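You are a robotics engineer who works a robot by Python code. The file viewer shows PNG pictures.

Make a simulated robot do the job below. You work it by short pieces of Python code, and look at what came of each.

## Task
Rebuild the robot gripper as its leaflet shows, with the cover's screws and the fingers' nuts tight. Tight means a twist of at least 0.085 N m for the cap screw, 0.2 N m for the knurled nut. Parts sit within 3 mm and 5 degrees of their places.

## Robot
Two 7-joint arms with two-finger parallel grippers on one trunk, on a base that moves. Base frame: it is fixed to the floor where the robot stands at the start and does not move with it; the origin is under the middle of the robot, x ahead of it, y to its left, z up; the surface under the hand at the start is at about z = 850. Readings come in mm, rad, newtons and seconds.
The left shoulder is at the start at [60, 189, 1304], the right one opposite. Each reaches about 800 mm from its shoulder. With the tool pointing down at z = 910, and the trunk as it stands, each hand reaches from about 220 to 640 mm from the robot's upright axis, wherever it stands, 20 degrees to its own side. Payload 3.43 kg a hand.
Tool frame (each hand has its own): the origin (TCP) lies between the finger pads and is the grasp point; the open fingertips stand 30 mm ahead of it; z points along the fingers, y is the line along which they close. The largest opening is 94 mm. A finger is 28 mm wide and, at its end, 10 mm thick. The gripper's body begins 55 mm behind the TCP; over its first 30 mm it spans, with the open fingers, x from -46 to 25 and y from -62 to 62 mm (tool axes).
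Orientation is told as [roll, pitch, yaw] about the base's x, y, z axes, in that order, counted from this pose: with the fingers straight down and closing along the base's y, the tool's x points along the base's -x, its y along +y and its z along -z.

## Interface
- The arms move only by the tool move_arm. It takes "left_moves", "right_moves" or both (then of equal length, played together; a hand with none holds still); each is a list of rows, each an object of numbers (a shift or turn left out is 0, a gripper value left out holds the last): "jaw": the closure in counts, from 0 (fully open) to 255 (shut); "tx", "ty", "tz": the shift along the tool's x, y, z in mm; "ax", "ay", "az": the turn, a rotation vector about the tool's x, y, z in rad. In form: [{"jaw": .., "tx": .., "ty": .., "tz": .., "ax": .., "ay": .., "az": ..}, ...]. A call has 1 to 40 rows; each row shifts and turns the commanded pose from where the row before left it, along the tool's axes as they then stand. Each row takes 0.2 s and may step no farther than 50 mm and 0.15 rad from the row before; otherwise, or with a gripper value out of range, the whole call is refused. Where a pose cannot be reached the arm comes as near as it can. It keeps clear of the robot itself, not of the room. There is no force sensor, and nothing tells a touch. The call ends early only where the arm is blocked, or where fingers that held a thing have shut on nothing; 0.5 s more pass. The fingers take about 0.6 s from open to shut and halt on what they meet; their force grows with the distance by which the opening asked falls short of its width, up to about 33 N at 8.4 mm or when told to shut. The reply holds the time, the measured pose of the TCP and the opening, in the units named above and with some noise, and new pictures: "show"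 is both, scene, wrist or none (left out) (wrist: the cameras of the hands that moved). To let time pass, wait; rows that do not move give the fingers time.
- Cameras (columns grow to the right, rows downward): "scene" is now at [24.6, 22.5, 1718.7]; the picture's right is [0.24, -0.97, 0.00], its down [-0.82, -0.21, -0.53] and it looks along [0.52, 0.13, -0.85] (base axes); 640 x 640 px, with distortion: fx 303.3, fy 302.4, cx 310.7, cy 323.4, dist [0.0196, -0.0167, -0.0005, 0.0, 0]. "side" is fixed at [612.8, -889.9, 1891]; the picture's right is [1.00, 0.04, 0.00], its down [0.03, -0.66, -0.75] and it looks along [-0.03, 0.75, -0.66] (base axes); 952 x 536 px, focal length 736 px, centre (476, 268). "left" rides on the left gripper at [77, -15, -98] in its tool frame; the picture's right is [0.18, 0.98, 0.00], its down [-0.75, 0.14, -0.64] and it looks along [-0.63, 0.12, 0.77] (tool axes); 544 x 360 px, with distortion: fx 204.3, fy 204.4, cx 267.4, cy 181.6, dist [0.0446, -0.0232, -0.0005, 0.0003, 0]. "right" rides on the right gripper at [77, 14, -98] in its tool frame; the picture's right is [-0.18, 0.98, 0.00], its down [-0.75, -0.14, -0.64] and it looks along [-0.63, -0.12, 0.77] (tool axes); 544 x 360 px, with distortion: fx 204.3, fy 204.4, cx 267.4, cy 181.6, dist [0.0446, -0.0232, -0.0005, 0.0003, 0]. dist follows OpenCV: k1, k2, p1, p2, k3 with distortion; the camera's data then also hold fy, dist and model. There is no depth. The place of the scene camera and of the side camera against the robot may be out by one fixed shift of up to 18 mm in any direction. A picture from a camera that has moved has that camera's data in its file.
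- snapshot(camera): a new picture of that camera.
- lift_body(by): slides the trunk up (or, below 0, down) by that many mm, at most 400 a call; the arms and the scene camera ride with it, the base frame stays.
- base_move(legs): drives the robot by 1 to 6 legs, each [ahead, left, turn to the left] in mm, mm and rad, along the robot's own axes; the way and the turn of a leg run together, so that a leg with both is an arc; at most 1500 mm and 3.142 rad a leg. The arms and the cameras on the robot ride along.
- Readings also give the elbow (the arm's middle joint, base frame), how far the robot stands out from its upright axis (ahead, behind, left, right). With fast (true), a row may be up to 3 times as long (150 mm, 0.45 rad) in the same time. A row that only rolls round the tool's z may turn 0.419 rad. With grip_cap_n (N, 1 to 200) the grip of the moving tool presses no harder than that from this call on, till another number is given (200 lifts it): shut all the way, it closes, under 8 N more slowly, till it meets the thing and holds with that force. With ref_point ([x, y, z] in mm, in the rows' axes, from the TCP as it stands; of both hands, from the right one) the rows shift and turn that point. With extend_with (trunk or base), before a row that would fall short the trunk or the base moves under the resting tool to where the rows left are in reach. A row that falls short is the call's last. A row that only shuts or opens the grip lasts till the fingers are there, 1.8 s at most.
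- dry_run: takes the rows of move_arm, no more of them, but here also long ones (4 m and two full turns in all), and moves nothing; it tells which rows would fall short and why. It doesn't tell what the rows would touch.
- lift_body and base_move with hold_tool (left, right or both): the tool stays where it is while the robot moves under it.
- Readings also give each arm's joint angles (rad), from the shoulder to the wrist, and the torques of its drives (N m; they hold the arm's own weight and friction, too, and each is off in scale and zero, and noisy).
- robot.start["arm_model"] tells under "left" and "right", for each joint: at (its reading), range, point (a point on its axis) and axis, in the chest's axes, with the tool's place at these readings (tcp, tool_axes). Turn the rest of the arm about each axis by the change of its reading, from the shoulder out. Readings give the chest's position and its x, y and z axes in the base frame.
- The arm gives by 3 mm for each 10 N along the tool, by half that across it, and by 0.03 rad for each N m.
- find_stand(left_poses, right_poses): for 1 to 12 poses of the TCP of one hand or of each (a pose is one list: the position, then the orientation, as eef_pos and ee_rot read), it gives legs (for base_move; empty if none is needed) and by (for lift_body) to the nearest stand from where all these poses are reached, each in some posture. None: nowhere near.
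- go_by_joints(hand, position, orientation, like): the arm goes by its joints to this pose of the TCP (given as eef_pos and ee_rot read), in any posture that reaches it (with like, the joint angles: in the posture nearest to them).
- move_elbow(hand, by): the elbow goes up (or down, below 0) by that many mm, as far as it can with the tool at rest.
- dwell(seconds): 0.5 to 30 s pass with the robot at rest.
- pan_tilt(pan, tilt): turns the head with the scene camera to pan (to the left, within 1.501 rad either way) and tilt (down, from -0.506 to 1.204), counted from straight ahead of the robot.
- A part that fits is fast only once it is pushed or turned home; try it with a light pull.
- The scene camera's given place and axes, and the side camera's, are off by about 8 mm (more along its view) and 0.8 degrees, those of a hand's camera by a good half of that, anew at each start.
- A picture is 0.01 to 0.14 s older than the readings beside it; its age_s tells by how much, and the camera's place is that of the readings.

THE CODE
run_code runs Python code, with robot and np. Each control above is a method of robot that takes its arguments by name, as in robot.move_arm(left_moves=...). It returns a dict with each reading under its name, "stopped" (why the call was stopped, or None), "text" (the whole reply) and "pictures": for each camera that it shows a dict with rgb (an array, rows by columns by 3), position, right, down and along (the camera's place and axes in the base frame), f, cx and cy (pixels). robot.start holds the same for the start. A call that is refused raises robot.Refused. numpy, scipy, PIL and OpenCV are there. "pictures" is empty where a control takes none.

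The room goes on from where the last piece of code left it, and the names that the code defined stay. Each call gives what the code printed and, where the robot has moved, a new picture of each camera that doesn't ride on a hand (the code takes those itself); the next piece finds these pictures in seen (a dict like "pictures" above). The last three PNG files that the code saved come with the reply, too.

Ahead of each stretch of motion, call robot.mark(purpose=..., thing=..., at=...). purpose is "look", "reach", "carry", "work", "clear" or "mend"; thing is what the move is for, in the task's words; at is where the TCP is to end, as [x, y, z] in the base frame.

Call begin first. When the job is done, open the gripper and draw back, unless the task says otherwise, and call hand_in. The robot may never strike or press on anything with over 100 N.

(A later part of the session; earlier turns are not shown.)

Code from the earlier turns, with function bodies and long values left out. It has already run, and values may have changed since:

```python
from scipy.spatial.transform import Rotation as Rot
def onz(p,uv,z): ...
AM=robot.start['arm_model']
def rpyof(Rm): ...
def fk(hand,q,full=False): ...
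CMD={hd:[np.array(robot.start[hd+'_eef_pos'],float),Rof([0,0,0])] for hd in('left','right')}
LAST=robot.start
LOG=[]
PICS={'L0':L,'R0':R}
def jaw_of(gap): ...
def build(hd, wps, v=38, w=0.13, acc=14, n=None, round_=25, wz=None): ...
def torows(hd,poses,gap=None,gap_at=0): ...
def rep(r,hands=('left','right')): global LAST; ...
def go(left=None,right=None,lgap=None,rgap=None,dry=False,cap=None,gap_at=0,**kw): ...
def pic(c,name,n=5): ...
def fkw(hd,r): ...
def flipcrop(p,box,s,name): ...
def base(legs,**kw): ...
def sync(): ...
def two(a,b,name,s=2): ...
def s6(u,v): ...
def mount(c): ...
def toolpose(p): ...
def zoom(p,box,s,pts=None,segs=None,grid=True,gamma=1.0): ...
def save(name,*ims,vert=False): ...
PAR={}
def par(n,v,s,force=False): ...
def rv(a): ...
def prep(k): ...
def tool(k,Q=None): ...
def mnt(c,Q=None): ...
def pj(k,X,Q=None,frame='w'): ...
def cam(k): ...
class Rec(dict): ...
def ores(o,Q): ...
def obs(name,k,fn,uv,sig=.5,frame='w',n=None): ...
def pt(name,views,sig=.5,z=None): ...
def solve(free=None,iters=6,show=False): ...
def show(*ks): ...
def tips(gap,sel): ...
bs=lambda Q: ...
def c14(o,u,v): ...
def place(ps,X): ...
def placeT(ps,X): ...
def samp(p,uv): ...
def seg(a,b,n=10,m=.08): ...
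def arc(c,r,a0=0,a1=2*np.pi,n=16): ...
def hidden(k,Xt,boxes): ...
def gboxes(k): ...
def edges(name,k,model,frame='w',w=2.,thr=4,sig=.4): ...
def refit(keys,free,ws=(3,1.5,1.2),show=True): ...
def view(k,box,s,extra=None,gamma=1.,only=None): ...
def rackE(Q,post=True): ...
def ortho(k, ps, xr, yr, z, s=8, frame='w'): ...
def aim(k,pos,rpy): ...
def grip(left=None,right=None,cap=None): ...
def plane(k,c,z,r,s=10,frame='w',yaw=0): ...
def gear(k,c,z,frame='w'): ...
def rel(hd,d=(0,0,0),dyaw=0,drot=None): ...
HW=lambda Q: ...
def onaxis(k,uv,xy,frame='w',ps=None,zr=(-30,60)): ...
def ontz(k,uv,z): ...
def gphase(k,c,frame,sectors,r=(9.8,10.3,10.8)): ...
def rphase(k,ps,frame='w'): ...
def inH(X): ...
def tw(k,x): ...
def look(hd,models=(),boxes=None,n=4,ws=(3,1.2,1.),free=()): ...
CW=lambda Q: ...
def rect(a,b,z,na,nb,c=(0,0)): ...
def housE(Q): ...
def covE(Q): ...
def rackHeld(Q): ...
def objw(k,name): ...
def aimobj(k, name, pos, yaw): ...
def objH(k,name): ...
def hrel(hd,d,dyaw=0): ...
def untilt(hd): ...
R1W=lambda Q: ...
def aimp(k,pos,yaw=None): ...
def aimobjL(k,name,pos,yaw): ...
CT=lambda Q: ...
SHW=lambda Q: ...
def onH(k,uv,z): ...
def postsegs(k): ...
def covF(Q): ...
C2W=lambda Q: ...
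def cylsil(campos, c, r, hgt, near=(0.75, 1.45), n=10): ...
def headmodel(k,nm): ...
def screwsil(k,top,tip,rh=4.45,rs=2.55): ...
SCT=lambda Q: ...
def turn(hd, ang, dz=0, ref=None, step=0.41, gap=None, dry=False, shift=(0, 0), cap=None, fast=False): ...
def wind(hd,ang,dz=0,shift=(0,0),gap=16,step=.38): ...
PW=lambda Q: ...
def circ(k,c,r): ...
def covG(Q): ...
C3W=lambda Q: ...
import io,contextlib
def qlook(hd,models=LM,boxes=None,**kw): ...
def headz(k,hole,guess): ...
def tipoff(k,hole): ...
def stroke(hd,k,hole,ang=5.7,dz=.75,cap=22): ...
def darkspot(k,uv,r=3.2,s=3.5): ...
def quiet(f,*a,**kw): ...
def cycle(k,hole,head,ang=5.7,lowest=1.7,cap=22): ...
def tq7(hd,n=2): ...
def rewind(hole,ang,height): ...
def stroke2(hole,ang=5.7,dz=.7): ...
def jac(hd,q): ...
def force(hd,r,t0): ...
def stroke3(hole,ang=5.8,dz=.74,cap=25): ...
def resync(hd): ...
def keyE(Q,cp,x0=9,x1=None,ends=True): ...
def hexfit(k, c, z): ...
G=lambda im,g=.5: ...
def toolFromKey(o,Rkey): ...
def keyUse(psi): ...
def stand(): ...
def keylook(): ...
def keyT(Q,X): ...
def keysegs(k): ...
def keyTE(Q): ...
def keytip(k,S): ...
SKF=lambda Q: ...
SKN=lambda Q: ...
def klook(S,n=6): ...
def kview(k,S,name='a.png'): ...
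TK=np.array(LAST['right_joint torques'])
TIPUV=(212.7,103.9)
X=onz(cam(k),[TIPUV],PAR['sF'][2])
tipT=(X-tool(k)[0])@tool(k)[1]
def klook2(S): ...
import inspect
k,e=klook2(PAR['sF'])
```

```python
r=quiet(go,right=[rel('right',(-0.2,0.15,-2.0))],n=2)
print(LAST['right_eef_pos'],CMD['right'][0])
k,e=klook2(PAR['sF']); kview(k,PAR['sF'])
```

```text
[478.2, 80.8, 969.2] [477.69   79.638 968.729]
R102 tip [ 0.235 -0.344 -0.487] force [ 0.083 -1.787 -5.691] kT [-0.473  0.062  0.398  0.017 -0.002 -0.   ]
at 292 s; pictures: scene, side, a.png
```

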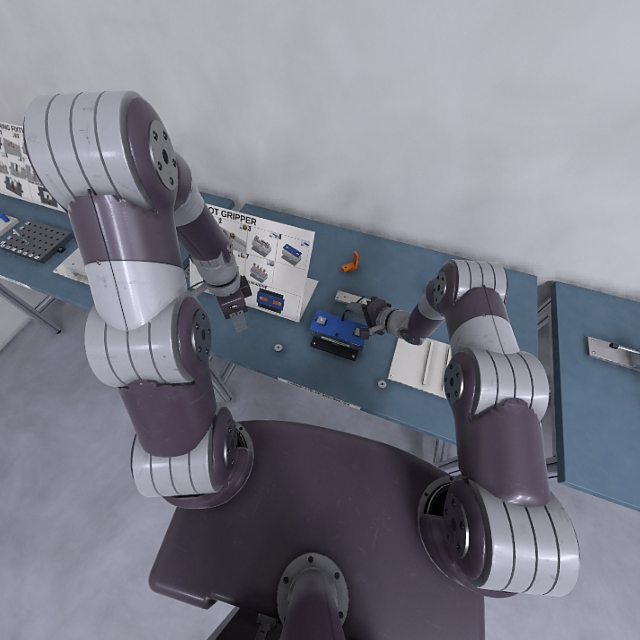

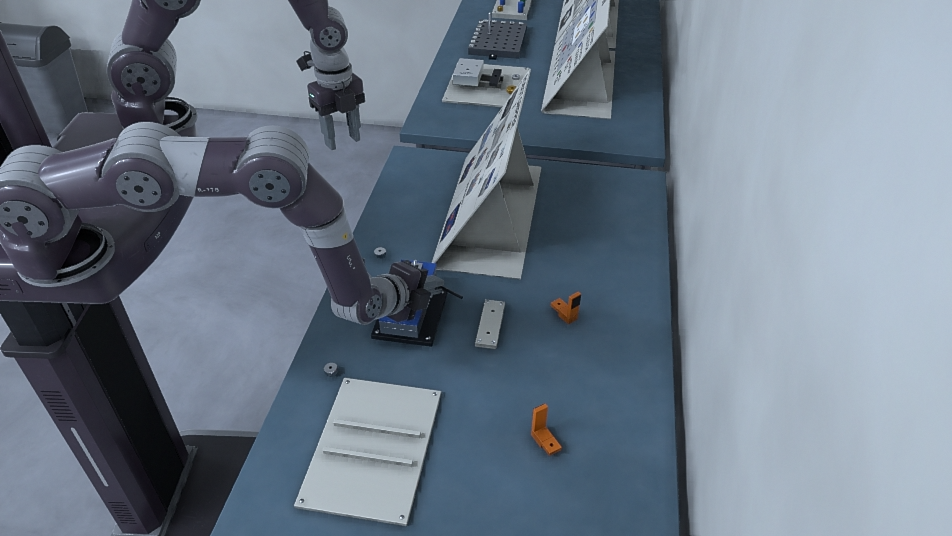

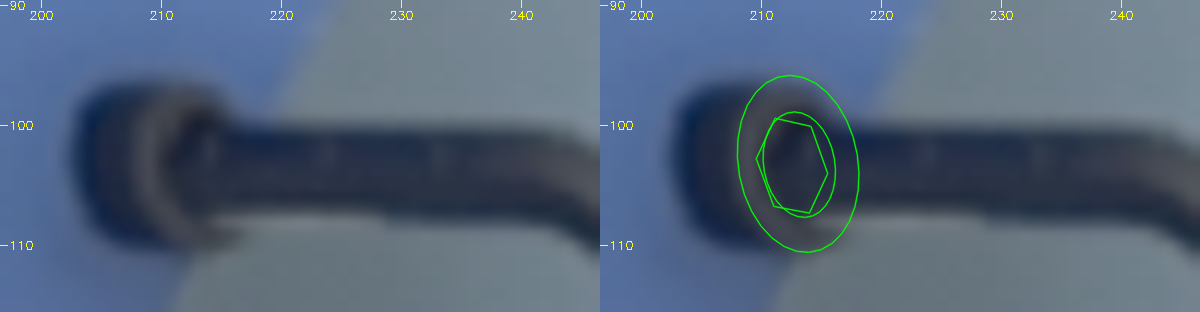

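```python
b=(198,90,226,116)
save('a.png',*[zoom(PICS[k],b,19,gamma=.5) for k in ['R94','R95','R96']])
save('b.png',*[zoom(PICS[k],b,19,gamma=.5) for k in ['R100','R101','R102']])
```

```text
at 292 s; pictures: a.png, b.png
```

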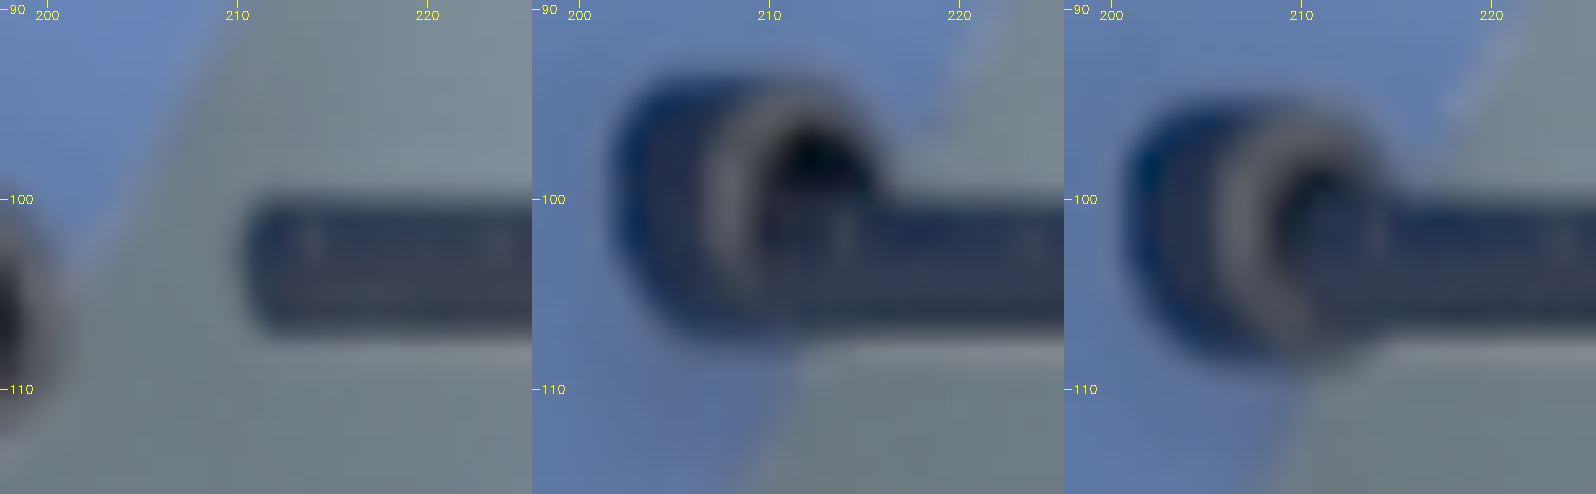

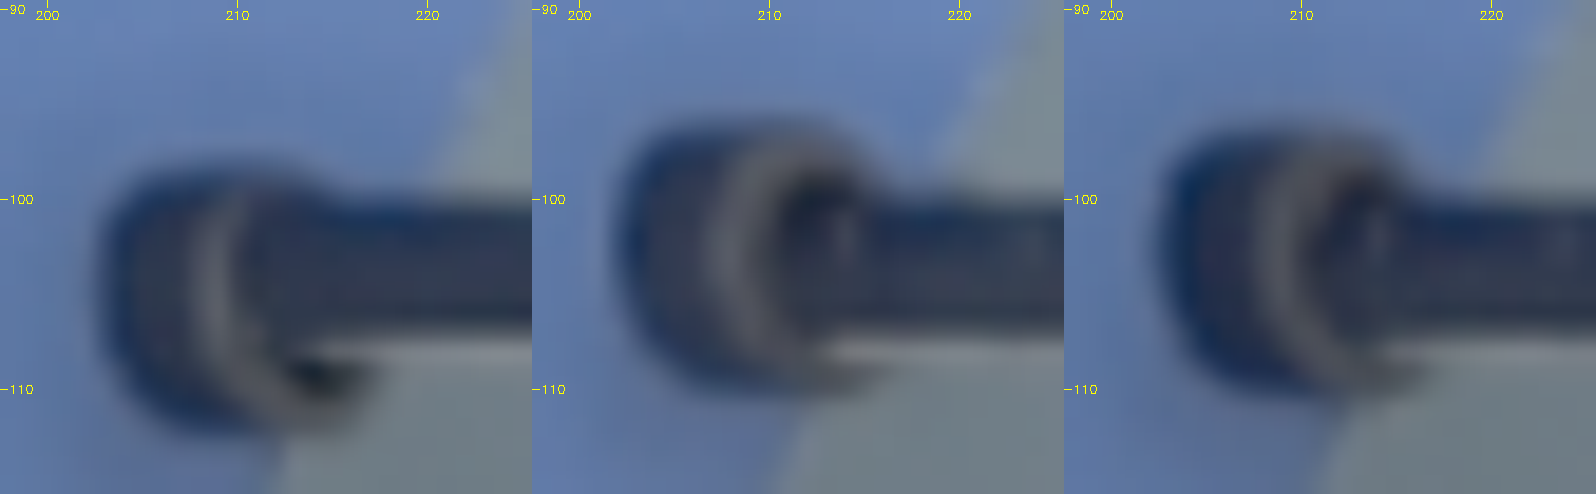

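```python
r=quiet(go,right=[rel('right',(-0.3,1.1,0.2))],n=5)
print(LAST['right_eef_pos'],CMD['right'][0])
k,e=klook2(PAR['sF']); kview(k,PAR['sF'])
```

```text
[478.7, 81.9, 970.0] [477.39   80.738 968.929]
R103 tip [ 0.608 -0.061 -0.995] force [-1.603 -0.959 -3.328] kT [-0.588  0.066  0.403  0.019 -0.006 -0.   ]
at 293 s; pictures: scene, side, a.png
```

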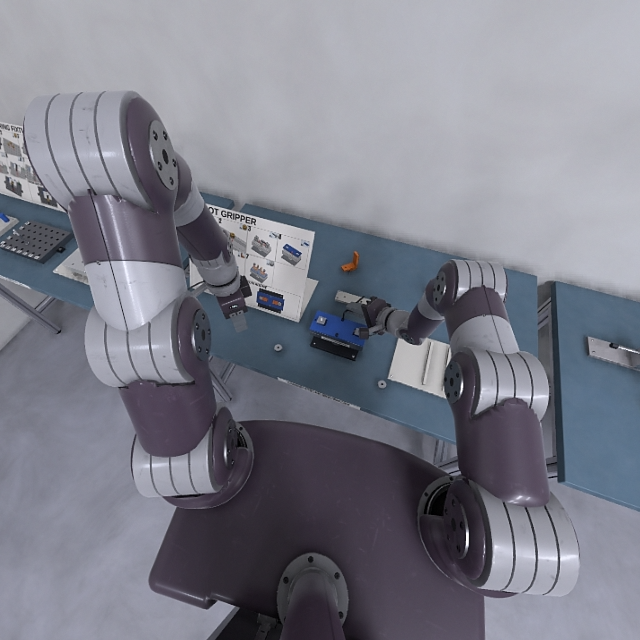

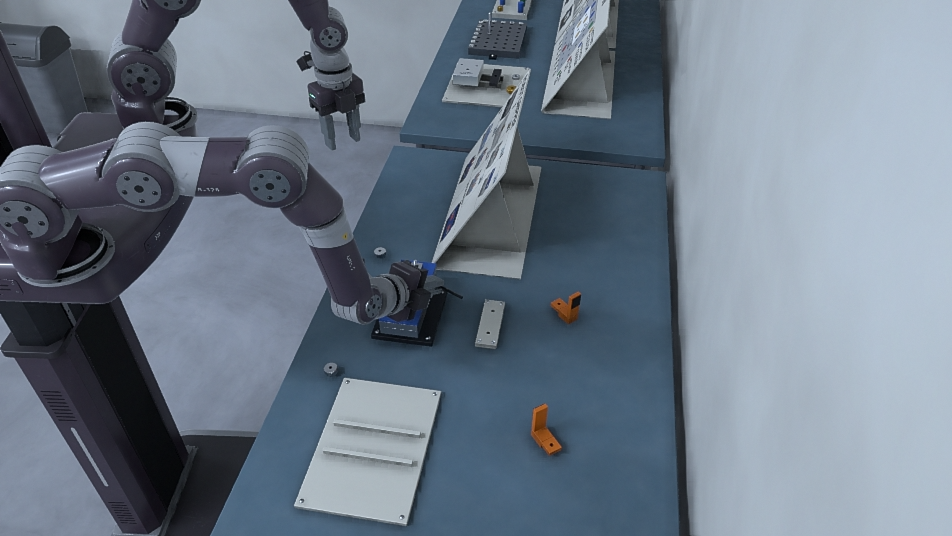

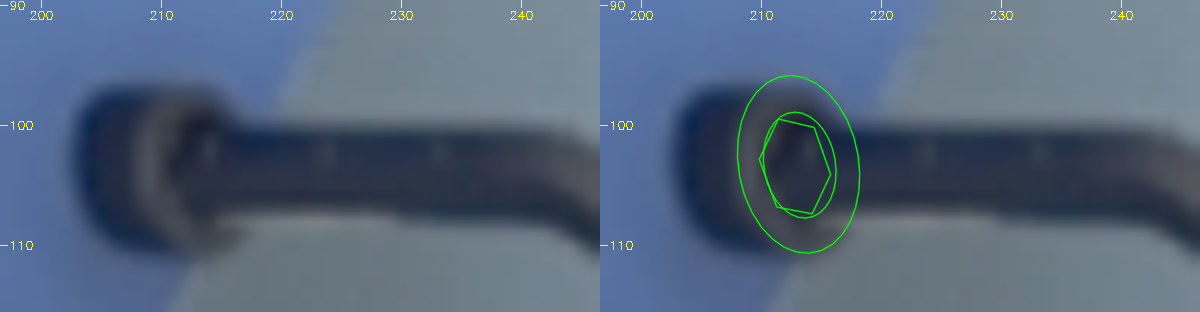

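```python
def tip0(k,S):
    c=cam(k)[0] if isinstance(cam(k),(tuple,list)) else np.array(cam(k)['position'])
    t=tw(k,tipT); d=t-c; return (t+d*(S[2]-t[2])/d[2]-S)[:2]
r=quiet(go,right=[rel('right',(-0.25,0.9,0.1))],n=5)
print(LAST['right_eef_pos'],CMD['right'][0])
k,e=klook2(PAR['sF']); kview(k,PAR['sF'])
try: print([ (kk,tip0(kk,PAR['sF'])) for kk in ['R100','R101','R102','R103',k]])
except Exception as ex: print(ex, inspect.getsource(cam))
```

```text
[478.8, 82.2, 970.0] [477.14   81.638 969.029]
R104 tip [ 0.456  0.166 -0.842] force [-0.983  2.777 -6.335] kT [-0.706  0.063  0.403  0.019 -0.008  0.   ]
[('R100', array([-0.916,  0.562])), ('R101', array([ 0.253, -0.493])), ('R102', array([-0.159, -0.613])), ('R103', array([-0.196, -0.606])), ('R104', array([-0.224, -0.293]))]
at 295 s; pictures: scene, side, a.png
```

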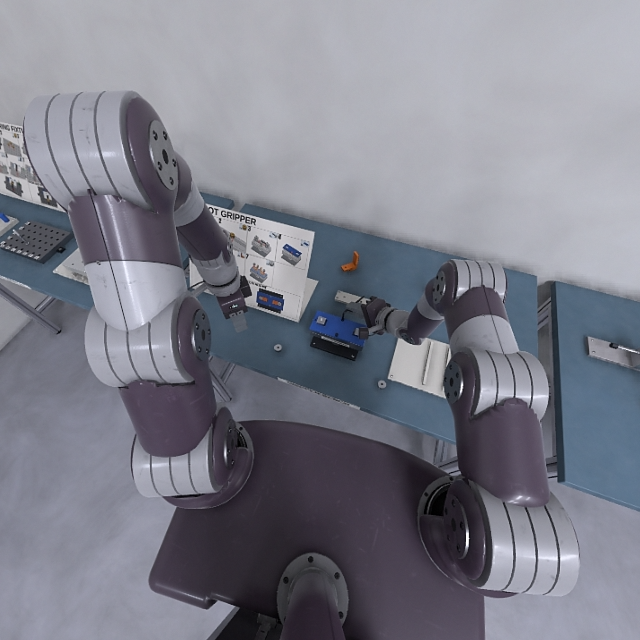

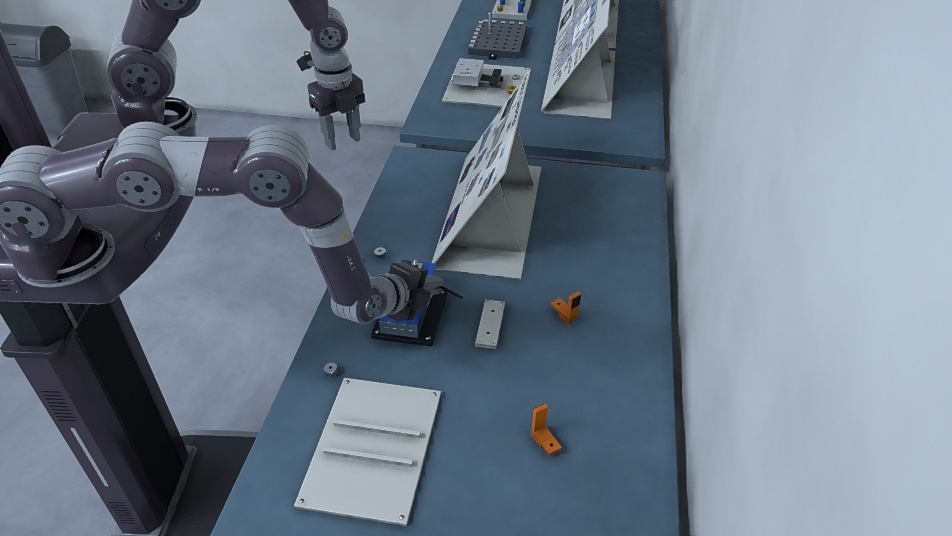

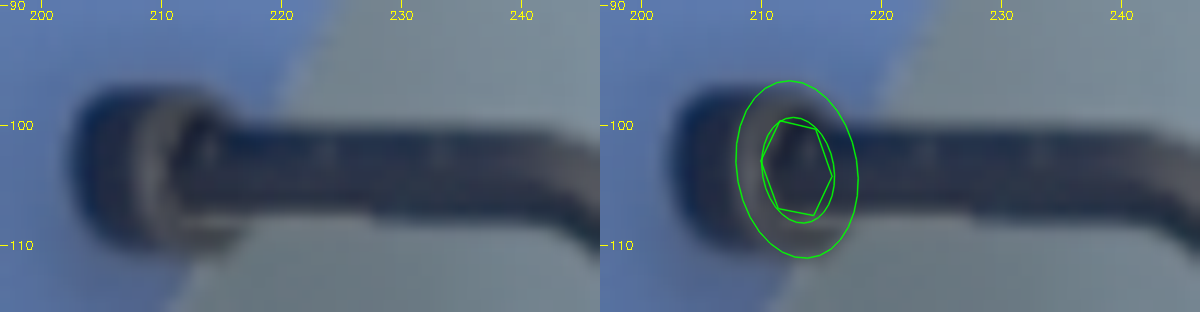

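```python
r=quiet(go,right=[rel('right',(0.35,-1.1,-1.0))],n=3)
print(LAST['right_eef_pos'],CMD['right'][0])
k,e=klook2(PAR['sF']); kview(k,PAR['sF']); print(tip0(k,PAR['sF']))
```

```text
[479.4, 80.8, 967.3] [477.49   80.538 968.029]
R105 tip [ 0.072 -0.004 -2.924] force [-4.24  -0.408  1.308] kT [-0.477  0.049  0.402  0.018 -0.004 -0.   ]
[-2.283 -1.59 ]
at 295 s; pictures: scene, side, a.png
```

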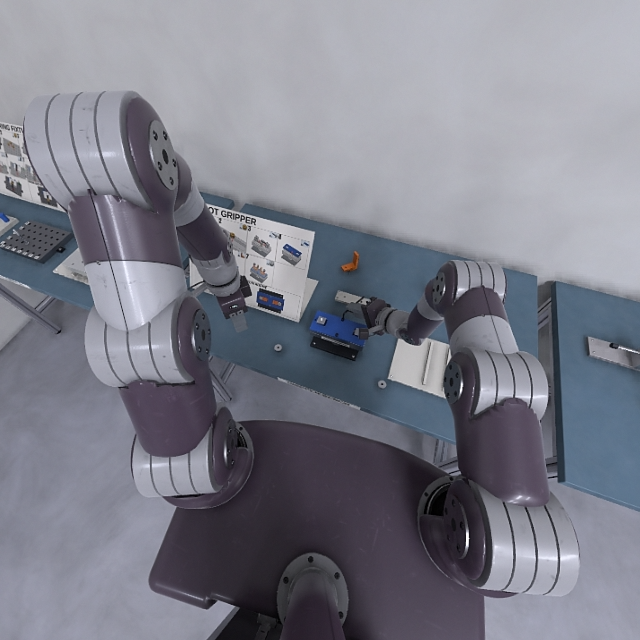

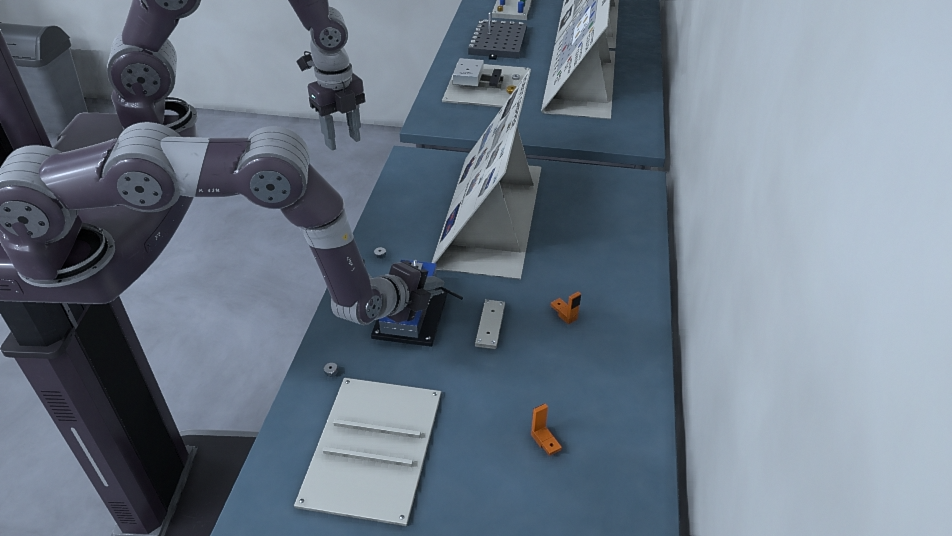

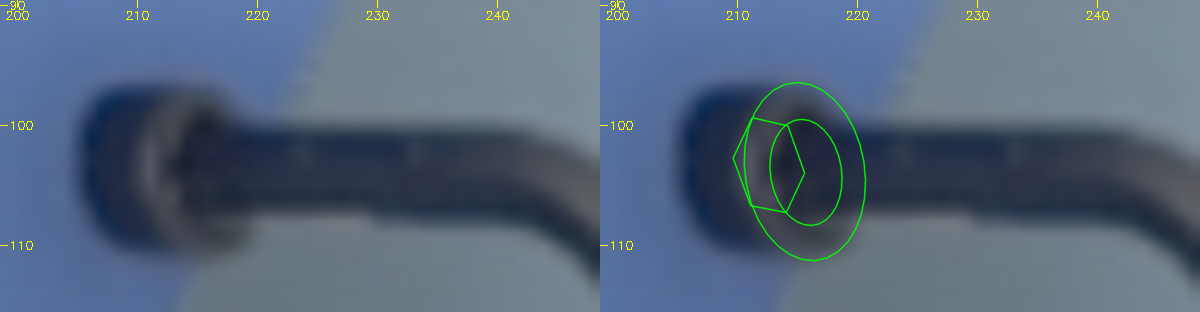

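```python
def kturn(deg,dz=0,shift=(0,0),step=4.):
    p,Rm=CMD['right']; c=p+Rm@tipT; n=max(2,int(np.ceil(abs(deg)/step))); poses=[]
    for u in np.arange(1,n+1)/n:
        Rq=rv([0,0,-np.radians(deg)*u])@Rm; poses.append((c+u*np.r_[shift,dz]-Rq@tipT,Rq))
    r_=robot.move_arm(right_moves=torows('right',poses,None)); CMD['right']=list(poses[-1]); return rep(r_,['right'])
def kstate(S):
    k,e=klook2(S); kview(k,S)
    Rm=tool(k)[1]; from scipy.spatial.transform import Rotation as Ro
    print('cmd psi',np.degrees(np.arctan2(CMD['right'][1][1,2],CMD['right'][1][0,2])).round(2),'rot err',Ro.from_matrix(Rm@CMD['right'][1].T).as_rotvec(),'pos err',tool(k)[0]-CMD['right'][0],'read',np.array(LAST['right_eef_pos'])-CMD['right'][0])
    print('tq',LAST['right_joint torques'],'q',LAST['right_joint angles'],[ (a,b) for a,b in LAST.items() if 'right' in a and 'open' in a])
    return k
k=kstate(PAR['sF'])
r=quiet(kturn,12,-1.0); print(r['stopped'] if r else None)
k=kstate(PAR['sF'])
save('b.png',zoom(PICS[k],(170,60,370,260),4,gamma=.7))
```

```text
R106 tip [ 0.383  0.004 -3.17 ] force [-4.24  -0.408  1.308] kT [-0.507  0.053  0.401  0.018 -0.004 -0.   ]
cmd psi 57.0 rot err [-0.     0.004 -0.004] pos err [ 1.625  0.143 -1.779] read [ 1.91   0.262 -0.729]
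tq [-1.93, -16.26, -6.69, -0.88, -0.41, -1.06, -0.09] q [-0.129, 1.346, 0.07, 1.539, -0.958, -0.93, 1.751] []
None
R107 tip [ 0.04  -0.029 -2.595] force [-2.177  2.375 -4.575] kT [-0.499  0.034  0.398  0.018 -0.001 -0.   ]
cmd psi 45.0 rot err [-0.002 -0.006  0.005] pos err [ 1.156  0.259 -0.055] read [ 0.257  0.62  -0.029]
tq [-2.73, -13.7, -5.75, -0.59, -0.64, -0.81, 0.12] q [-0.197, 1.286, 0.14, 1.637, -0.616, -0.986, 1.616] []
at 296 s; pictures: scene, side, a.png, b.png
```

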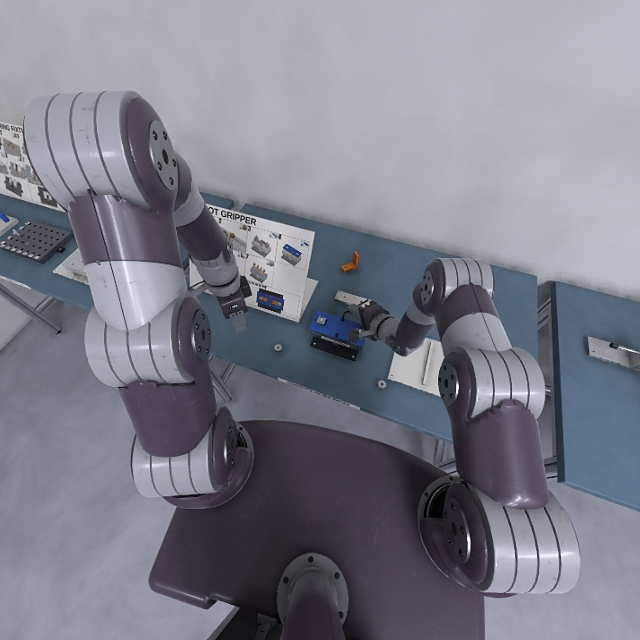

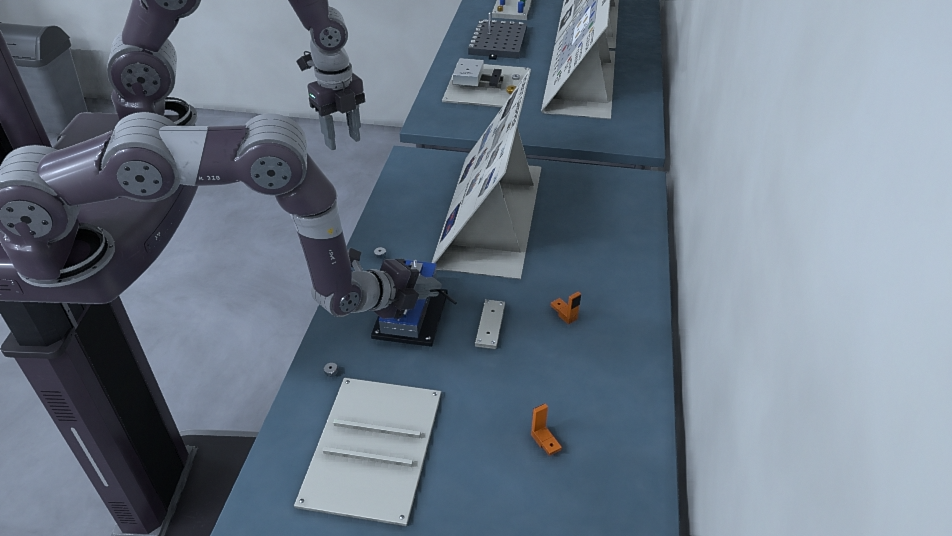

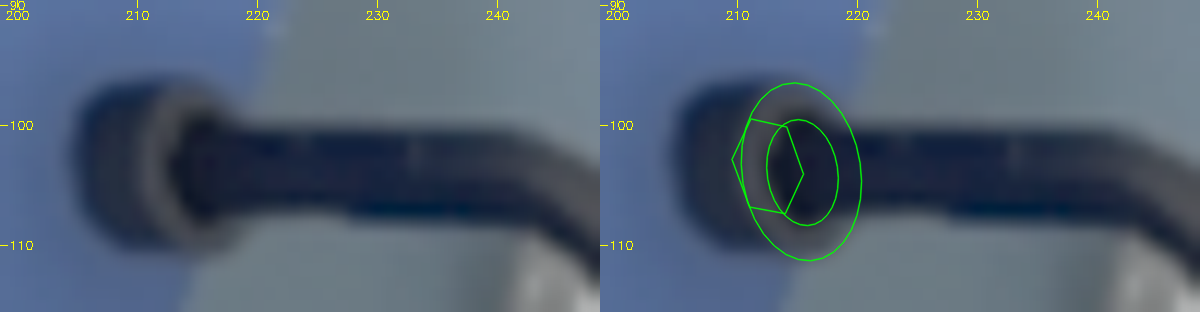

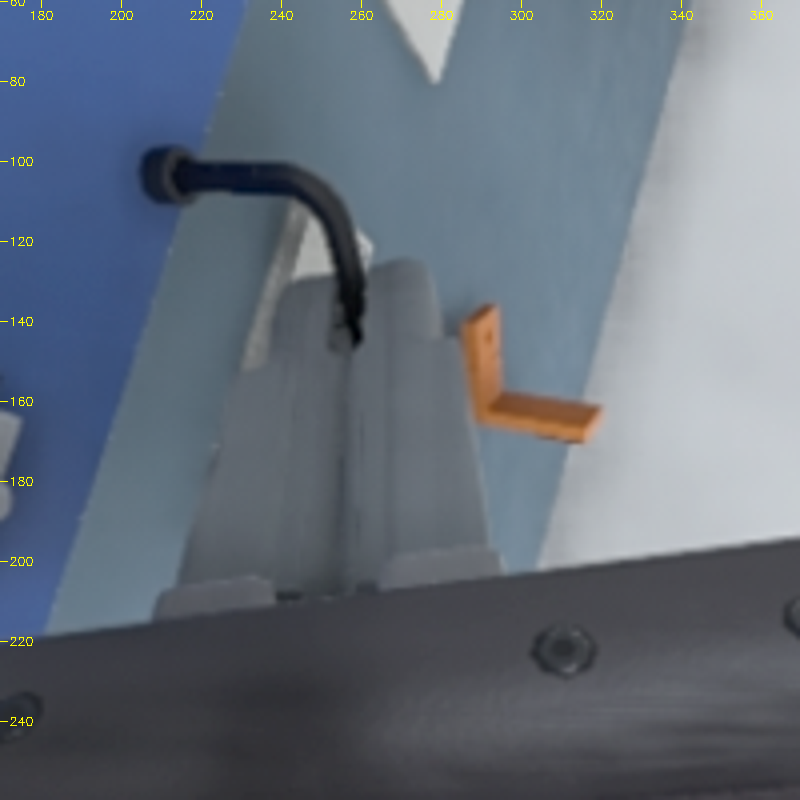

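```python
r=quiet(kturn,12,0); print(r['stopped'] if r else None)
k=kstate(PAR['sF'])
save('b.png',zoom(PICS['R107'],(190,80,290,160),8,gamma=.7),zoom(PICS[k],(190,80,290,160),8,gamma=.7))
```

```text
None
R108 tip [ 0.501 -0.001 -2.727] force [-8.312  0.088  1.033] kT [-0.391 -0.001  0.394  0.018  0.004  0.   ]
cmd psi 33.0 rot err [-0.008 -0.012  0.013] pos err [1.634 0.545 0.015] read [ 0.787  0.562 -0.429]
tq [-2.89, -14.75, -5.11, 0.5, -0.74, -0.82, 0.35] q [-0.293, 1.25, 0.192, 1.703, -0.284, -1.058, 1.555] []
at 297 s; pictures: scene, side, a.png, b.png
```

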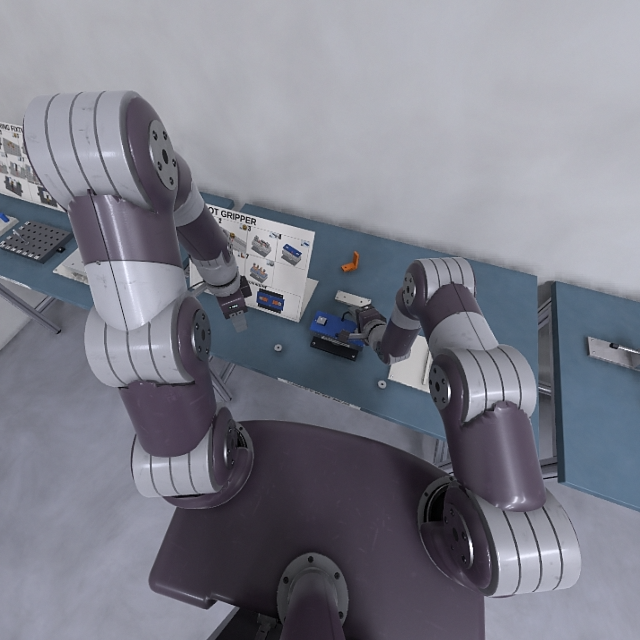

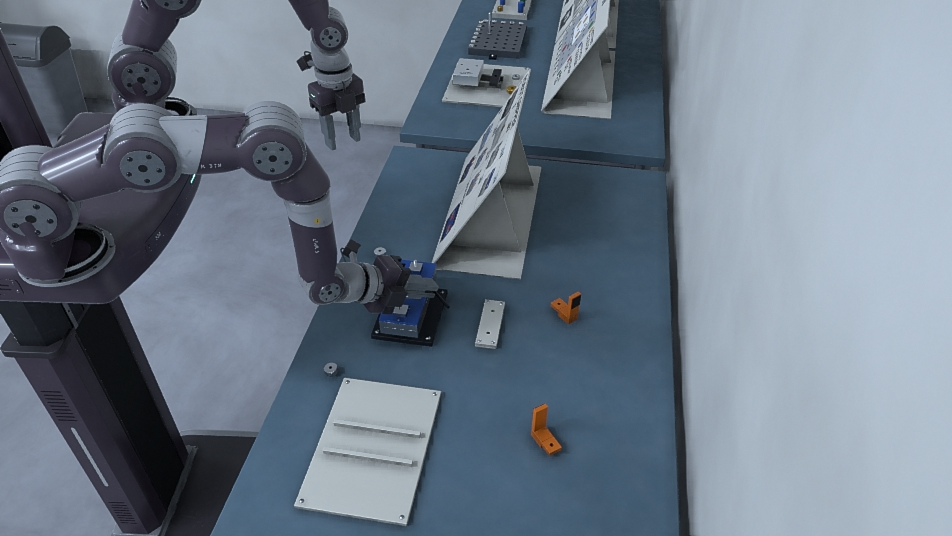

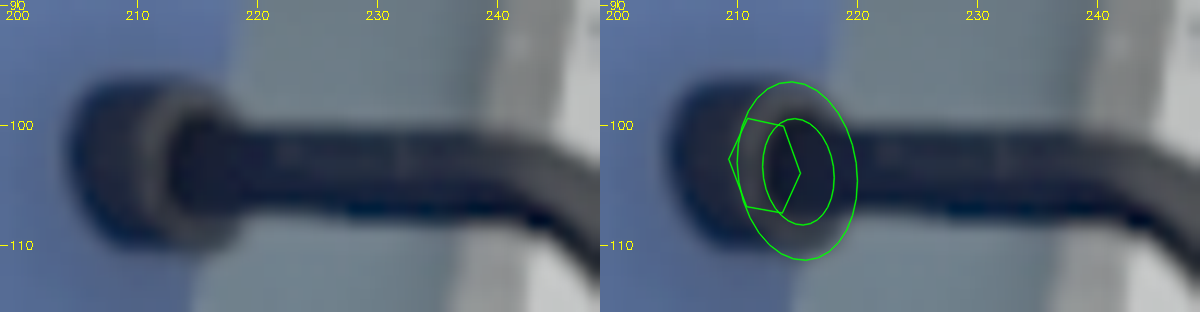

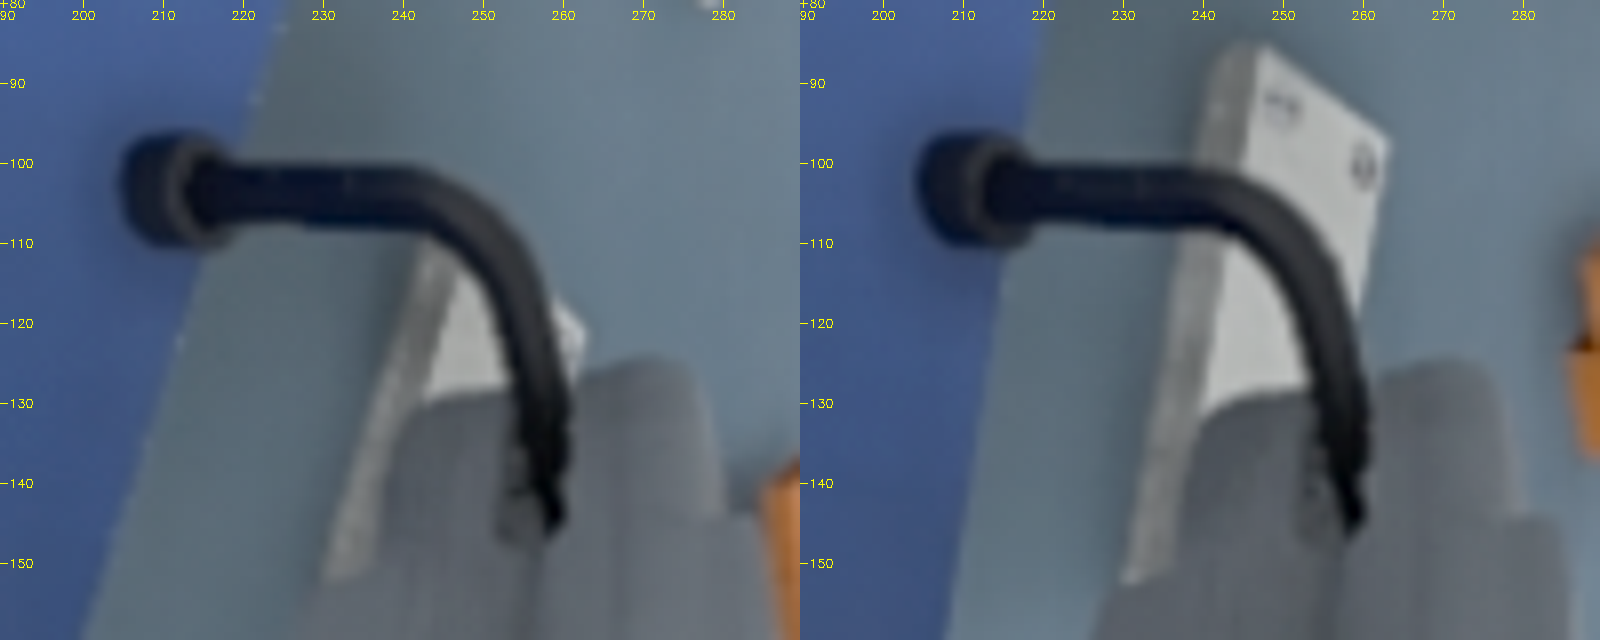

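```python
def links(hand,q):
    m=AM[hand]; Rr=np.eye(3); t=np.zeros(3); P=[];A=[];Rs=[]
    for i in range(7):
        a=np.array(m['axis'][i],float);a/=np.linalg.norm(a);p=np.array(m['point'][i])
        P.append((Rr@p+t)/1000); A.append(Rr@a)
        Ri=Rot.from_rotvec(a*(q[i]-m['at'][i])).as_matrix(); t=Rr@(p-Ri@p)+t; Rr=Rr@Ri; Rs.append(Rr)
    return P,A,Rs
def greg(hand,q):
    P,A,Rs=links(hand,q); g=np.array([0,0,9.81]); X=np.zeros((7,21))
    for j in range(7):
        for i in range(j,7):
            for c in range(3): X[j,3*i+c]=A[j]@np.cross(Rs[i][:,c],g)
    return X
from scipy.optimize import least_squares
GM={}
for hd in ['right','left']:
    Q=np.array([l[hd+'_joint angles'] for l in LOG]); T=np.array([l[hd+'_joint torques'] for l in LOG])
    keep=np.r_[True,np.abs(np.diff(Q,axis=0)).max(1)>.02]; keep[-8:]=False
    X=np.array([greg(hd,q) for q in Q]); sg=np.array([.5,.7,.4,.3,.1,.1,.08])
    def res(x): return np.r_[(((X[keep]@x[:21])*(1+x[21:28])+x[28:35]-T[keep])/sg).ravel(),x[21:28]/.05,x[:21]/3]
    s=least_squares(res,np.zeros(35),loss='soft_l1'); GM[hd]=s.x
    Rr=T-((X@s.x[:21])*(1+s.x[21:28])+s.x[28:35])
    print(hd,keep.sum(),'scale',s.x[21:28],'zero',s.x[28:35],'mad',np.median(np.abs(Rr[keep]),0)*1.48)
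    if hd=='right':
        for i in range(len(LOG)-18,len(LOG)): print(LOG[i]['t'],Rr[i].round(2))
def wrench(hd,l,pt=None):
    q=l[hd+'_joint angles']; x=GM[hd]; r=(np.array(l[hd+'_joint torques'])-x[28:35])/(1+x[21:28])-greg(hd,q)@x[:21]
    J=jac(hd,q).copy(); d=fk(hd,q)[1]@(np.zeros(3) if pt is None else pt)/1000
    J[:,:3]+=np.cross(J[:,3:],d); sg=np.array([.5,.7,.4,.3,.1,.1,.08])
    A=np.r_[J/sg[:,None],np.diag([1/30]*3+[1/.05,1/.05,1/2.])]
    w=np.linalg.lstsq(A,np.r_[r/sg,np.zeros(6)],rcond=None)[0]
    return w,np.sqrt(np.diag(np.linalg.inv(A.T@A)))
for l in LOG[-12:]: print(l['t'],wrench('right',l,tipT)[0])
print(wrench('right',LOG[-1],tipT)[1])
```

```text
right 75 scale [ 0.    -0.008  0.02  -0.017  0.     0.005 -0.   ] zero [-1.14  -0.965  1.978  0.213 -0.099 -0.375 -0.133] mad [0.431 0.46  0.389 0.239 0.081 0.086 0.04 ]
273.2 [-0.32 -0.45  0.15  0.32 -0.06 -0.05  0.03]
274.8 [-0.44  0.26 -0.29 -0.3  -0.09  0.04  0.04]
278.9 [-0.63 -0.31  0.09  0.23  0.04 -0.12 -0.02]
280.5 [ 0.14 -0.65  0.07  0.16 -0.03 -0.    0.03]
281.2 [ 0.05 -0.33  0.12 -0.26  0.03  0.    0.02]
286.1 [-0.44  0.08 -0.16  0.12  0.    0.07  0.01]
287.4 [-0.06  0.06  0.07 -0.23  0.   -0.04 -0.03]
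288.6 [-0.64  1.07  0.03 -0.61  0.05 -0.02  0.  ]
289.5 [-0.16  0.38 -0.06 -0.05 -0.03 -0.07 -0.04]
290.2 [ 0.27  1.86  1.08  0.26 -0.24  0.42 -0.02]
291.0 [-0.56  2.01  1.43  0.43 -0.17  0.82 -0.15]
291.8 [-0.2   0.01  0.43 -0.02  0.03 -0.04 -0.06]
292.4 [ 0.9   3.11  2.18  0.85 -0.23  1.09 -0.13]
293.4 [ 0.1   2.38  1.85  1.08 -0.33  0.77 -0.13]
294.6 [-1.56  3.73  2.35  1.28 -0.86  0.77 -0.03]
295.3 [-0.76  0.73  1.1   1.14 -0.54  0.17  0.03]
296.3 [-1.57  2.86  1.8   1.2  -0.61  0.44  0.24]
297.3 [-1.73  1.47  2.22  2.09 -0.64  0.44  0.47]
left 18 scale [-0.     0.01  -0.003 -0.007 -0.002  0.005  0.   ] zero [-0.179 -2.941  0.561 -1.053  0.084  1.669 -0.051] mad [0.259 0.716 0.341 0.271 0.055 0.145 0.043]
287.4 [ 0.492  0.479 -0.373  0.003 -0.001  0.045]
288.6 [ 1.854  2.803 -2.434  0.008  0.003  0.026]
289.5 [ 0.245  0.511 -0.25   0.003 -0.004  0.05 ]
290.2 [-0.43  -0.068 -2.102  0.009  0.009  0.052]
291.0 [ 1.078  1.487 -5.322 -0.001  0.004  0.098]
291.8 [ 0.268  0.588 -0.533  0.002 -0.011  0.006]
292.4 [-0.584 -1.44  -4.465  0.01   0.004  0.03 ]
293.4 [-1.185 -0.668 -3.296  0.003 -0.003  0.06 ]
294.6 [-1.74   2.641 -5.342  0.005  0.017  0.161]
295.3 [-2.766 -0.093 -0.081 -0.004  0.005  0.042]
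296.3 [-2.662  3.415 -2.802  0.01   0.008 -0.265]
297.3 [-6.907  2.128  1.292  0.006  0.006 -0.643]
[0.999 1.046 1.182 0.049 0.049 0.134]
at 297 s; pictures: none, as the robot has not moved
```

```python
def kpose(tip,psi_deg):
    Rm=toolFromKey(np.zeros(3),keyUse(np.radians(psi_deg)))[1]; return np.array(tip)-Rm@tipT,Rm
r=quiet(kturn,-3.5,0,(1.3,-.5)); print(wrench('right',LAST,tipT)[0])
tp=CMD['right'][0]+CMD['right'][1]@tipT
r=quiet(go,right=[rel('right',(0,0,7))],n=3); print(wrench('right',LAST,tipT)[0])
k=kstate(PAR['sF'])
print(kpose(tp,36.5),CMD['right'])
```

```text
[-2.795  1.616 -0.006 -0.008 -0.017 -0.147]
[ 0.151 -0.135  0.117  0.001 -0.007  0.056]
R109 tip [ 0.971 -0.531  3.065] force [-1.251 -0.495 -0.081] kT [-0.359  0.037  0.398  0.017  0.001 -0.   ]
cmd psi 36.5 rot err [-0.001  0.004 -0.001] pos err [ 0.975  0.174 -1.475] read [-0.206  0.274  1.071]
tq [-1.17, -16.39, -7.13, -1.82, -0.09, -1.32, -0.17] q [-0.265, 1.23, 0.183, 1.709, -0.374, -1.028, 1.581] []
(array([465.706,  77.326, 967.029]), array([[-0.595,  0.402,  0.696],
       [ 0.804,  0.297,  0.515],
       [ 0.   ,  0.866, -0.5  ]])) [array([465.706,  77.326, 974.029]), array([[-0.595,  0.402,  0.696],
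       [ 0.804,  0.297,  0.515],
       [ 0.   ,  0.866, -0.5  ]])]
at 300 s; pictures: scene, side, a.png
```

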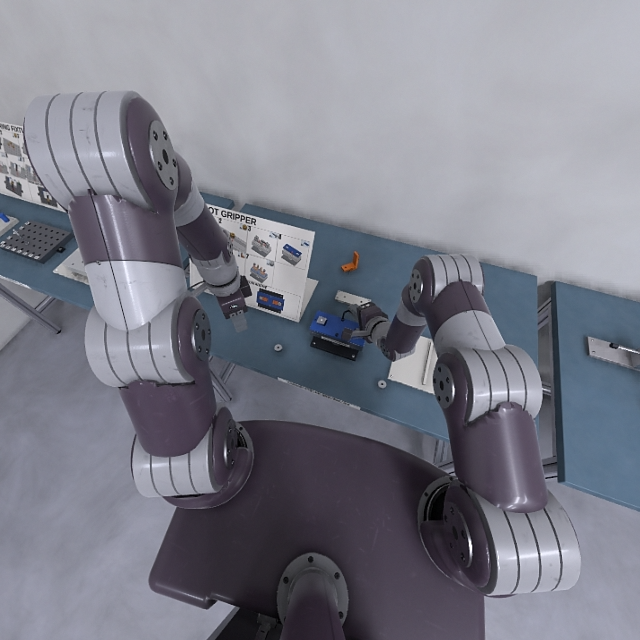

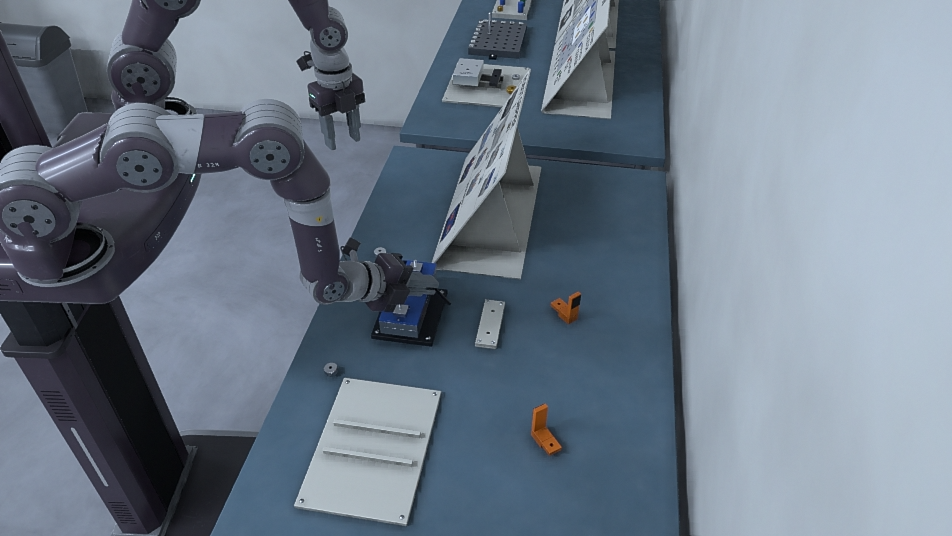

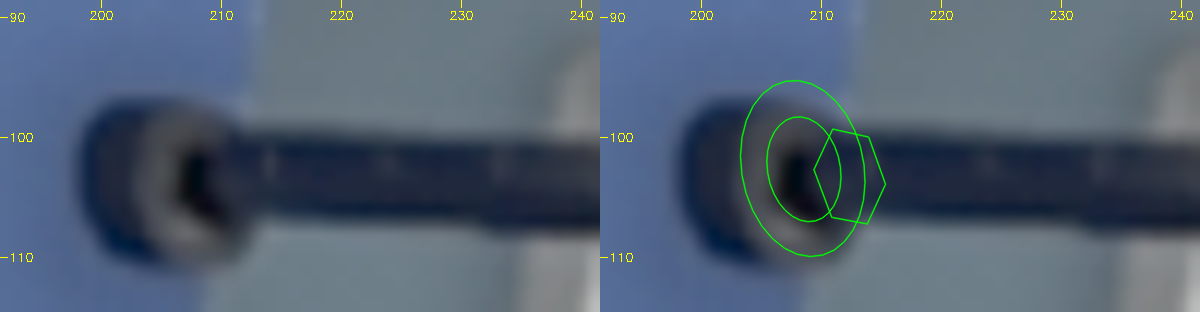

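```python
S=PAR['sN']; off=np.array([-0.2,-0.2,1.5])
pF=kpose(S+off+[0,0,2.5],59)
robot.mark(purpose='work',thing='second cap screw with the hex key',at=[round(float(x),1) for x in pF[0]-[0,0,5.5]])
tp=CMD['right'][0]+CMD['right'][1]@tipT
w1=kpose(tp+[-4,0,7],38); w2=kpose(S+off+[0,0,10],59)
r=quiet(go,right=[w1,w2,pF],v=20,acc=7,w=.09,round_=8); print(r['stopped'],wrench('right',LAST,tipT)[0])
k=kstate(S)
save('b.png',zoom(PICS[k],(100,0,400,220),4,gamma=.7))
```

```text
None [-0.083 -0.336  0.16  -0.004 -0.009 -0.031]
R110 tip [-0.601 -0.836  3.909] force [-3.331 -1.64   1.22 ] kT [-0.389  0.03   0.395  0.017  0.003 -0.   ]
cmd psi 59.0 rot err [0.003 0.005 0.002] pos err [-0.108 -0.754 -0.281] read [-0.06  -1.28  -1.174]
tq [-1.24, -16.35, -6.72, -1.08, 0.01, -1.25, -0.16] q [-0.155, 1.236, 0.18, 1.703, -0.887, -1.035, 1.597] []
at 301 s; pictures: scene, side, a.png, b.png
```

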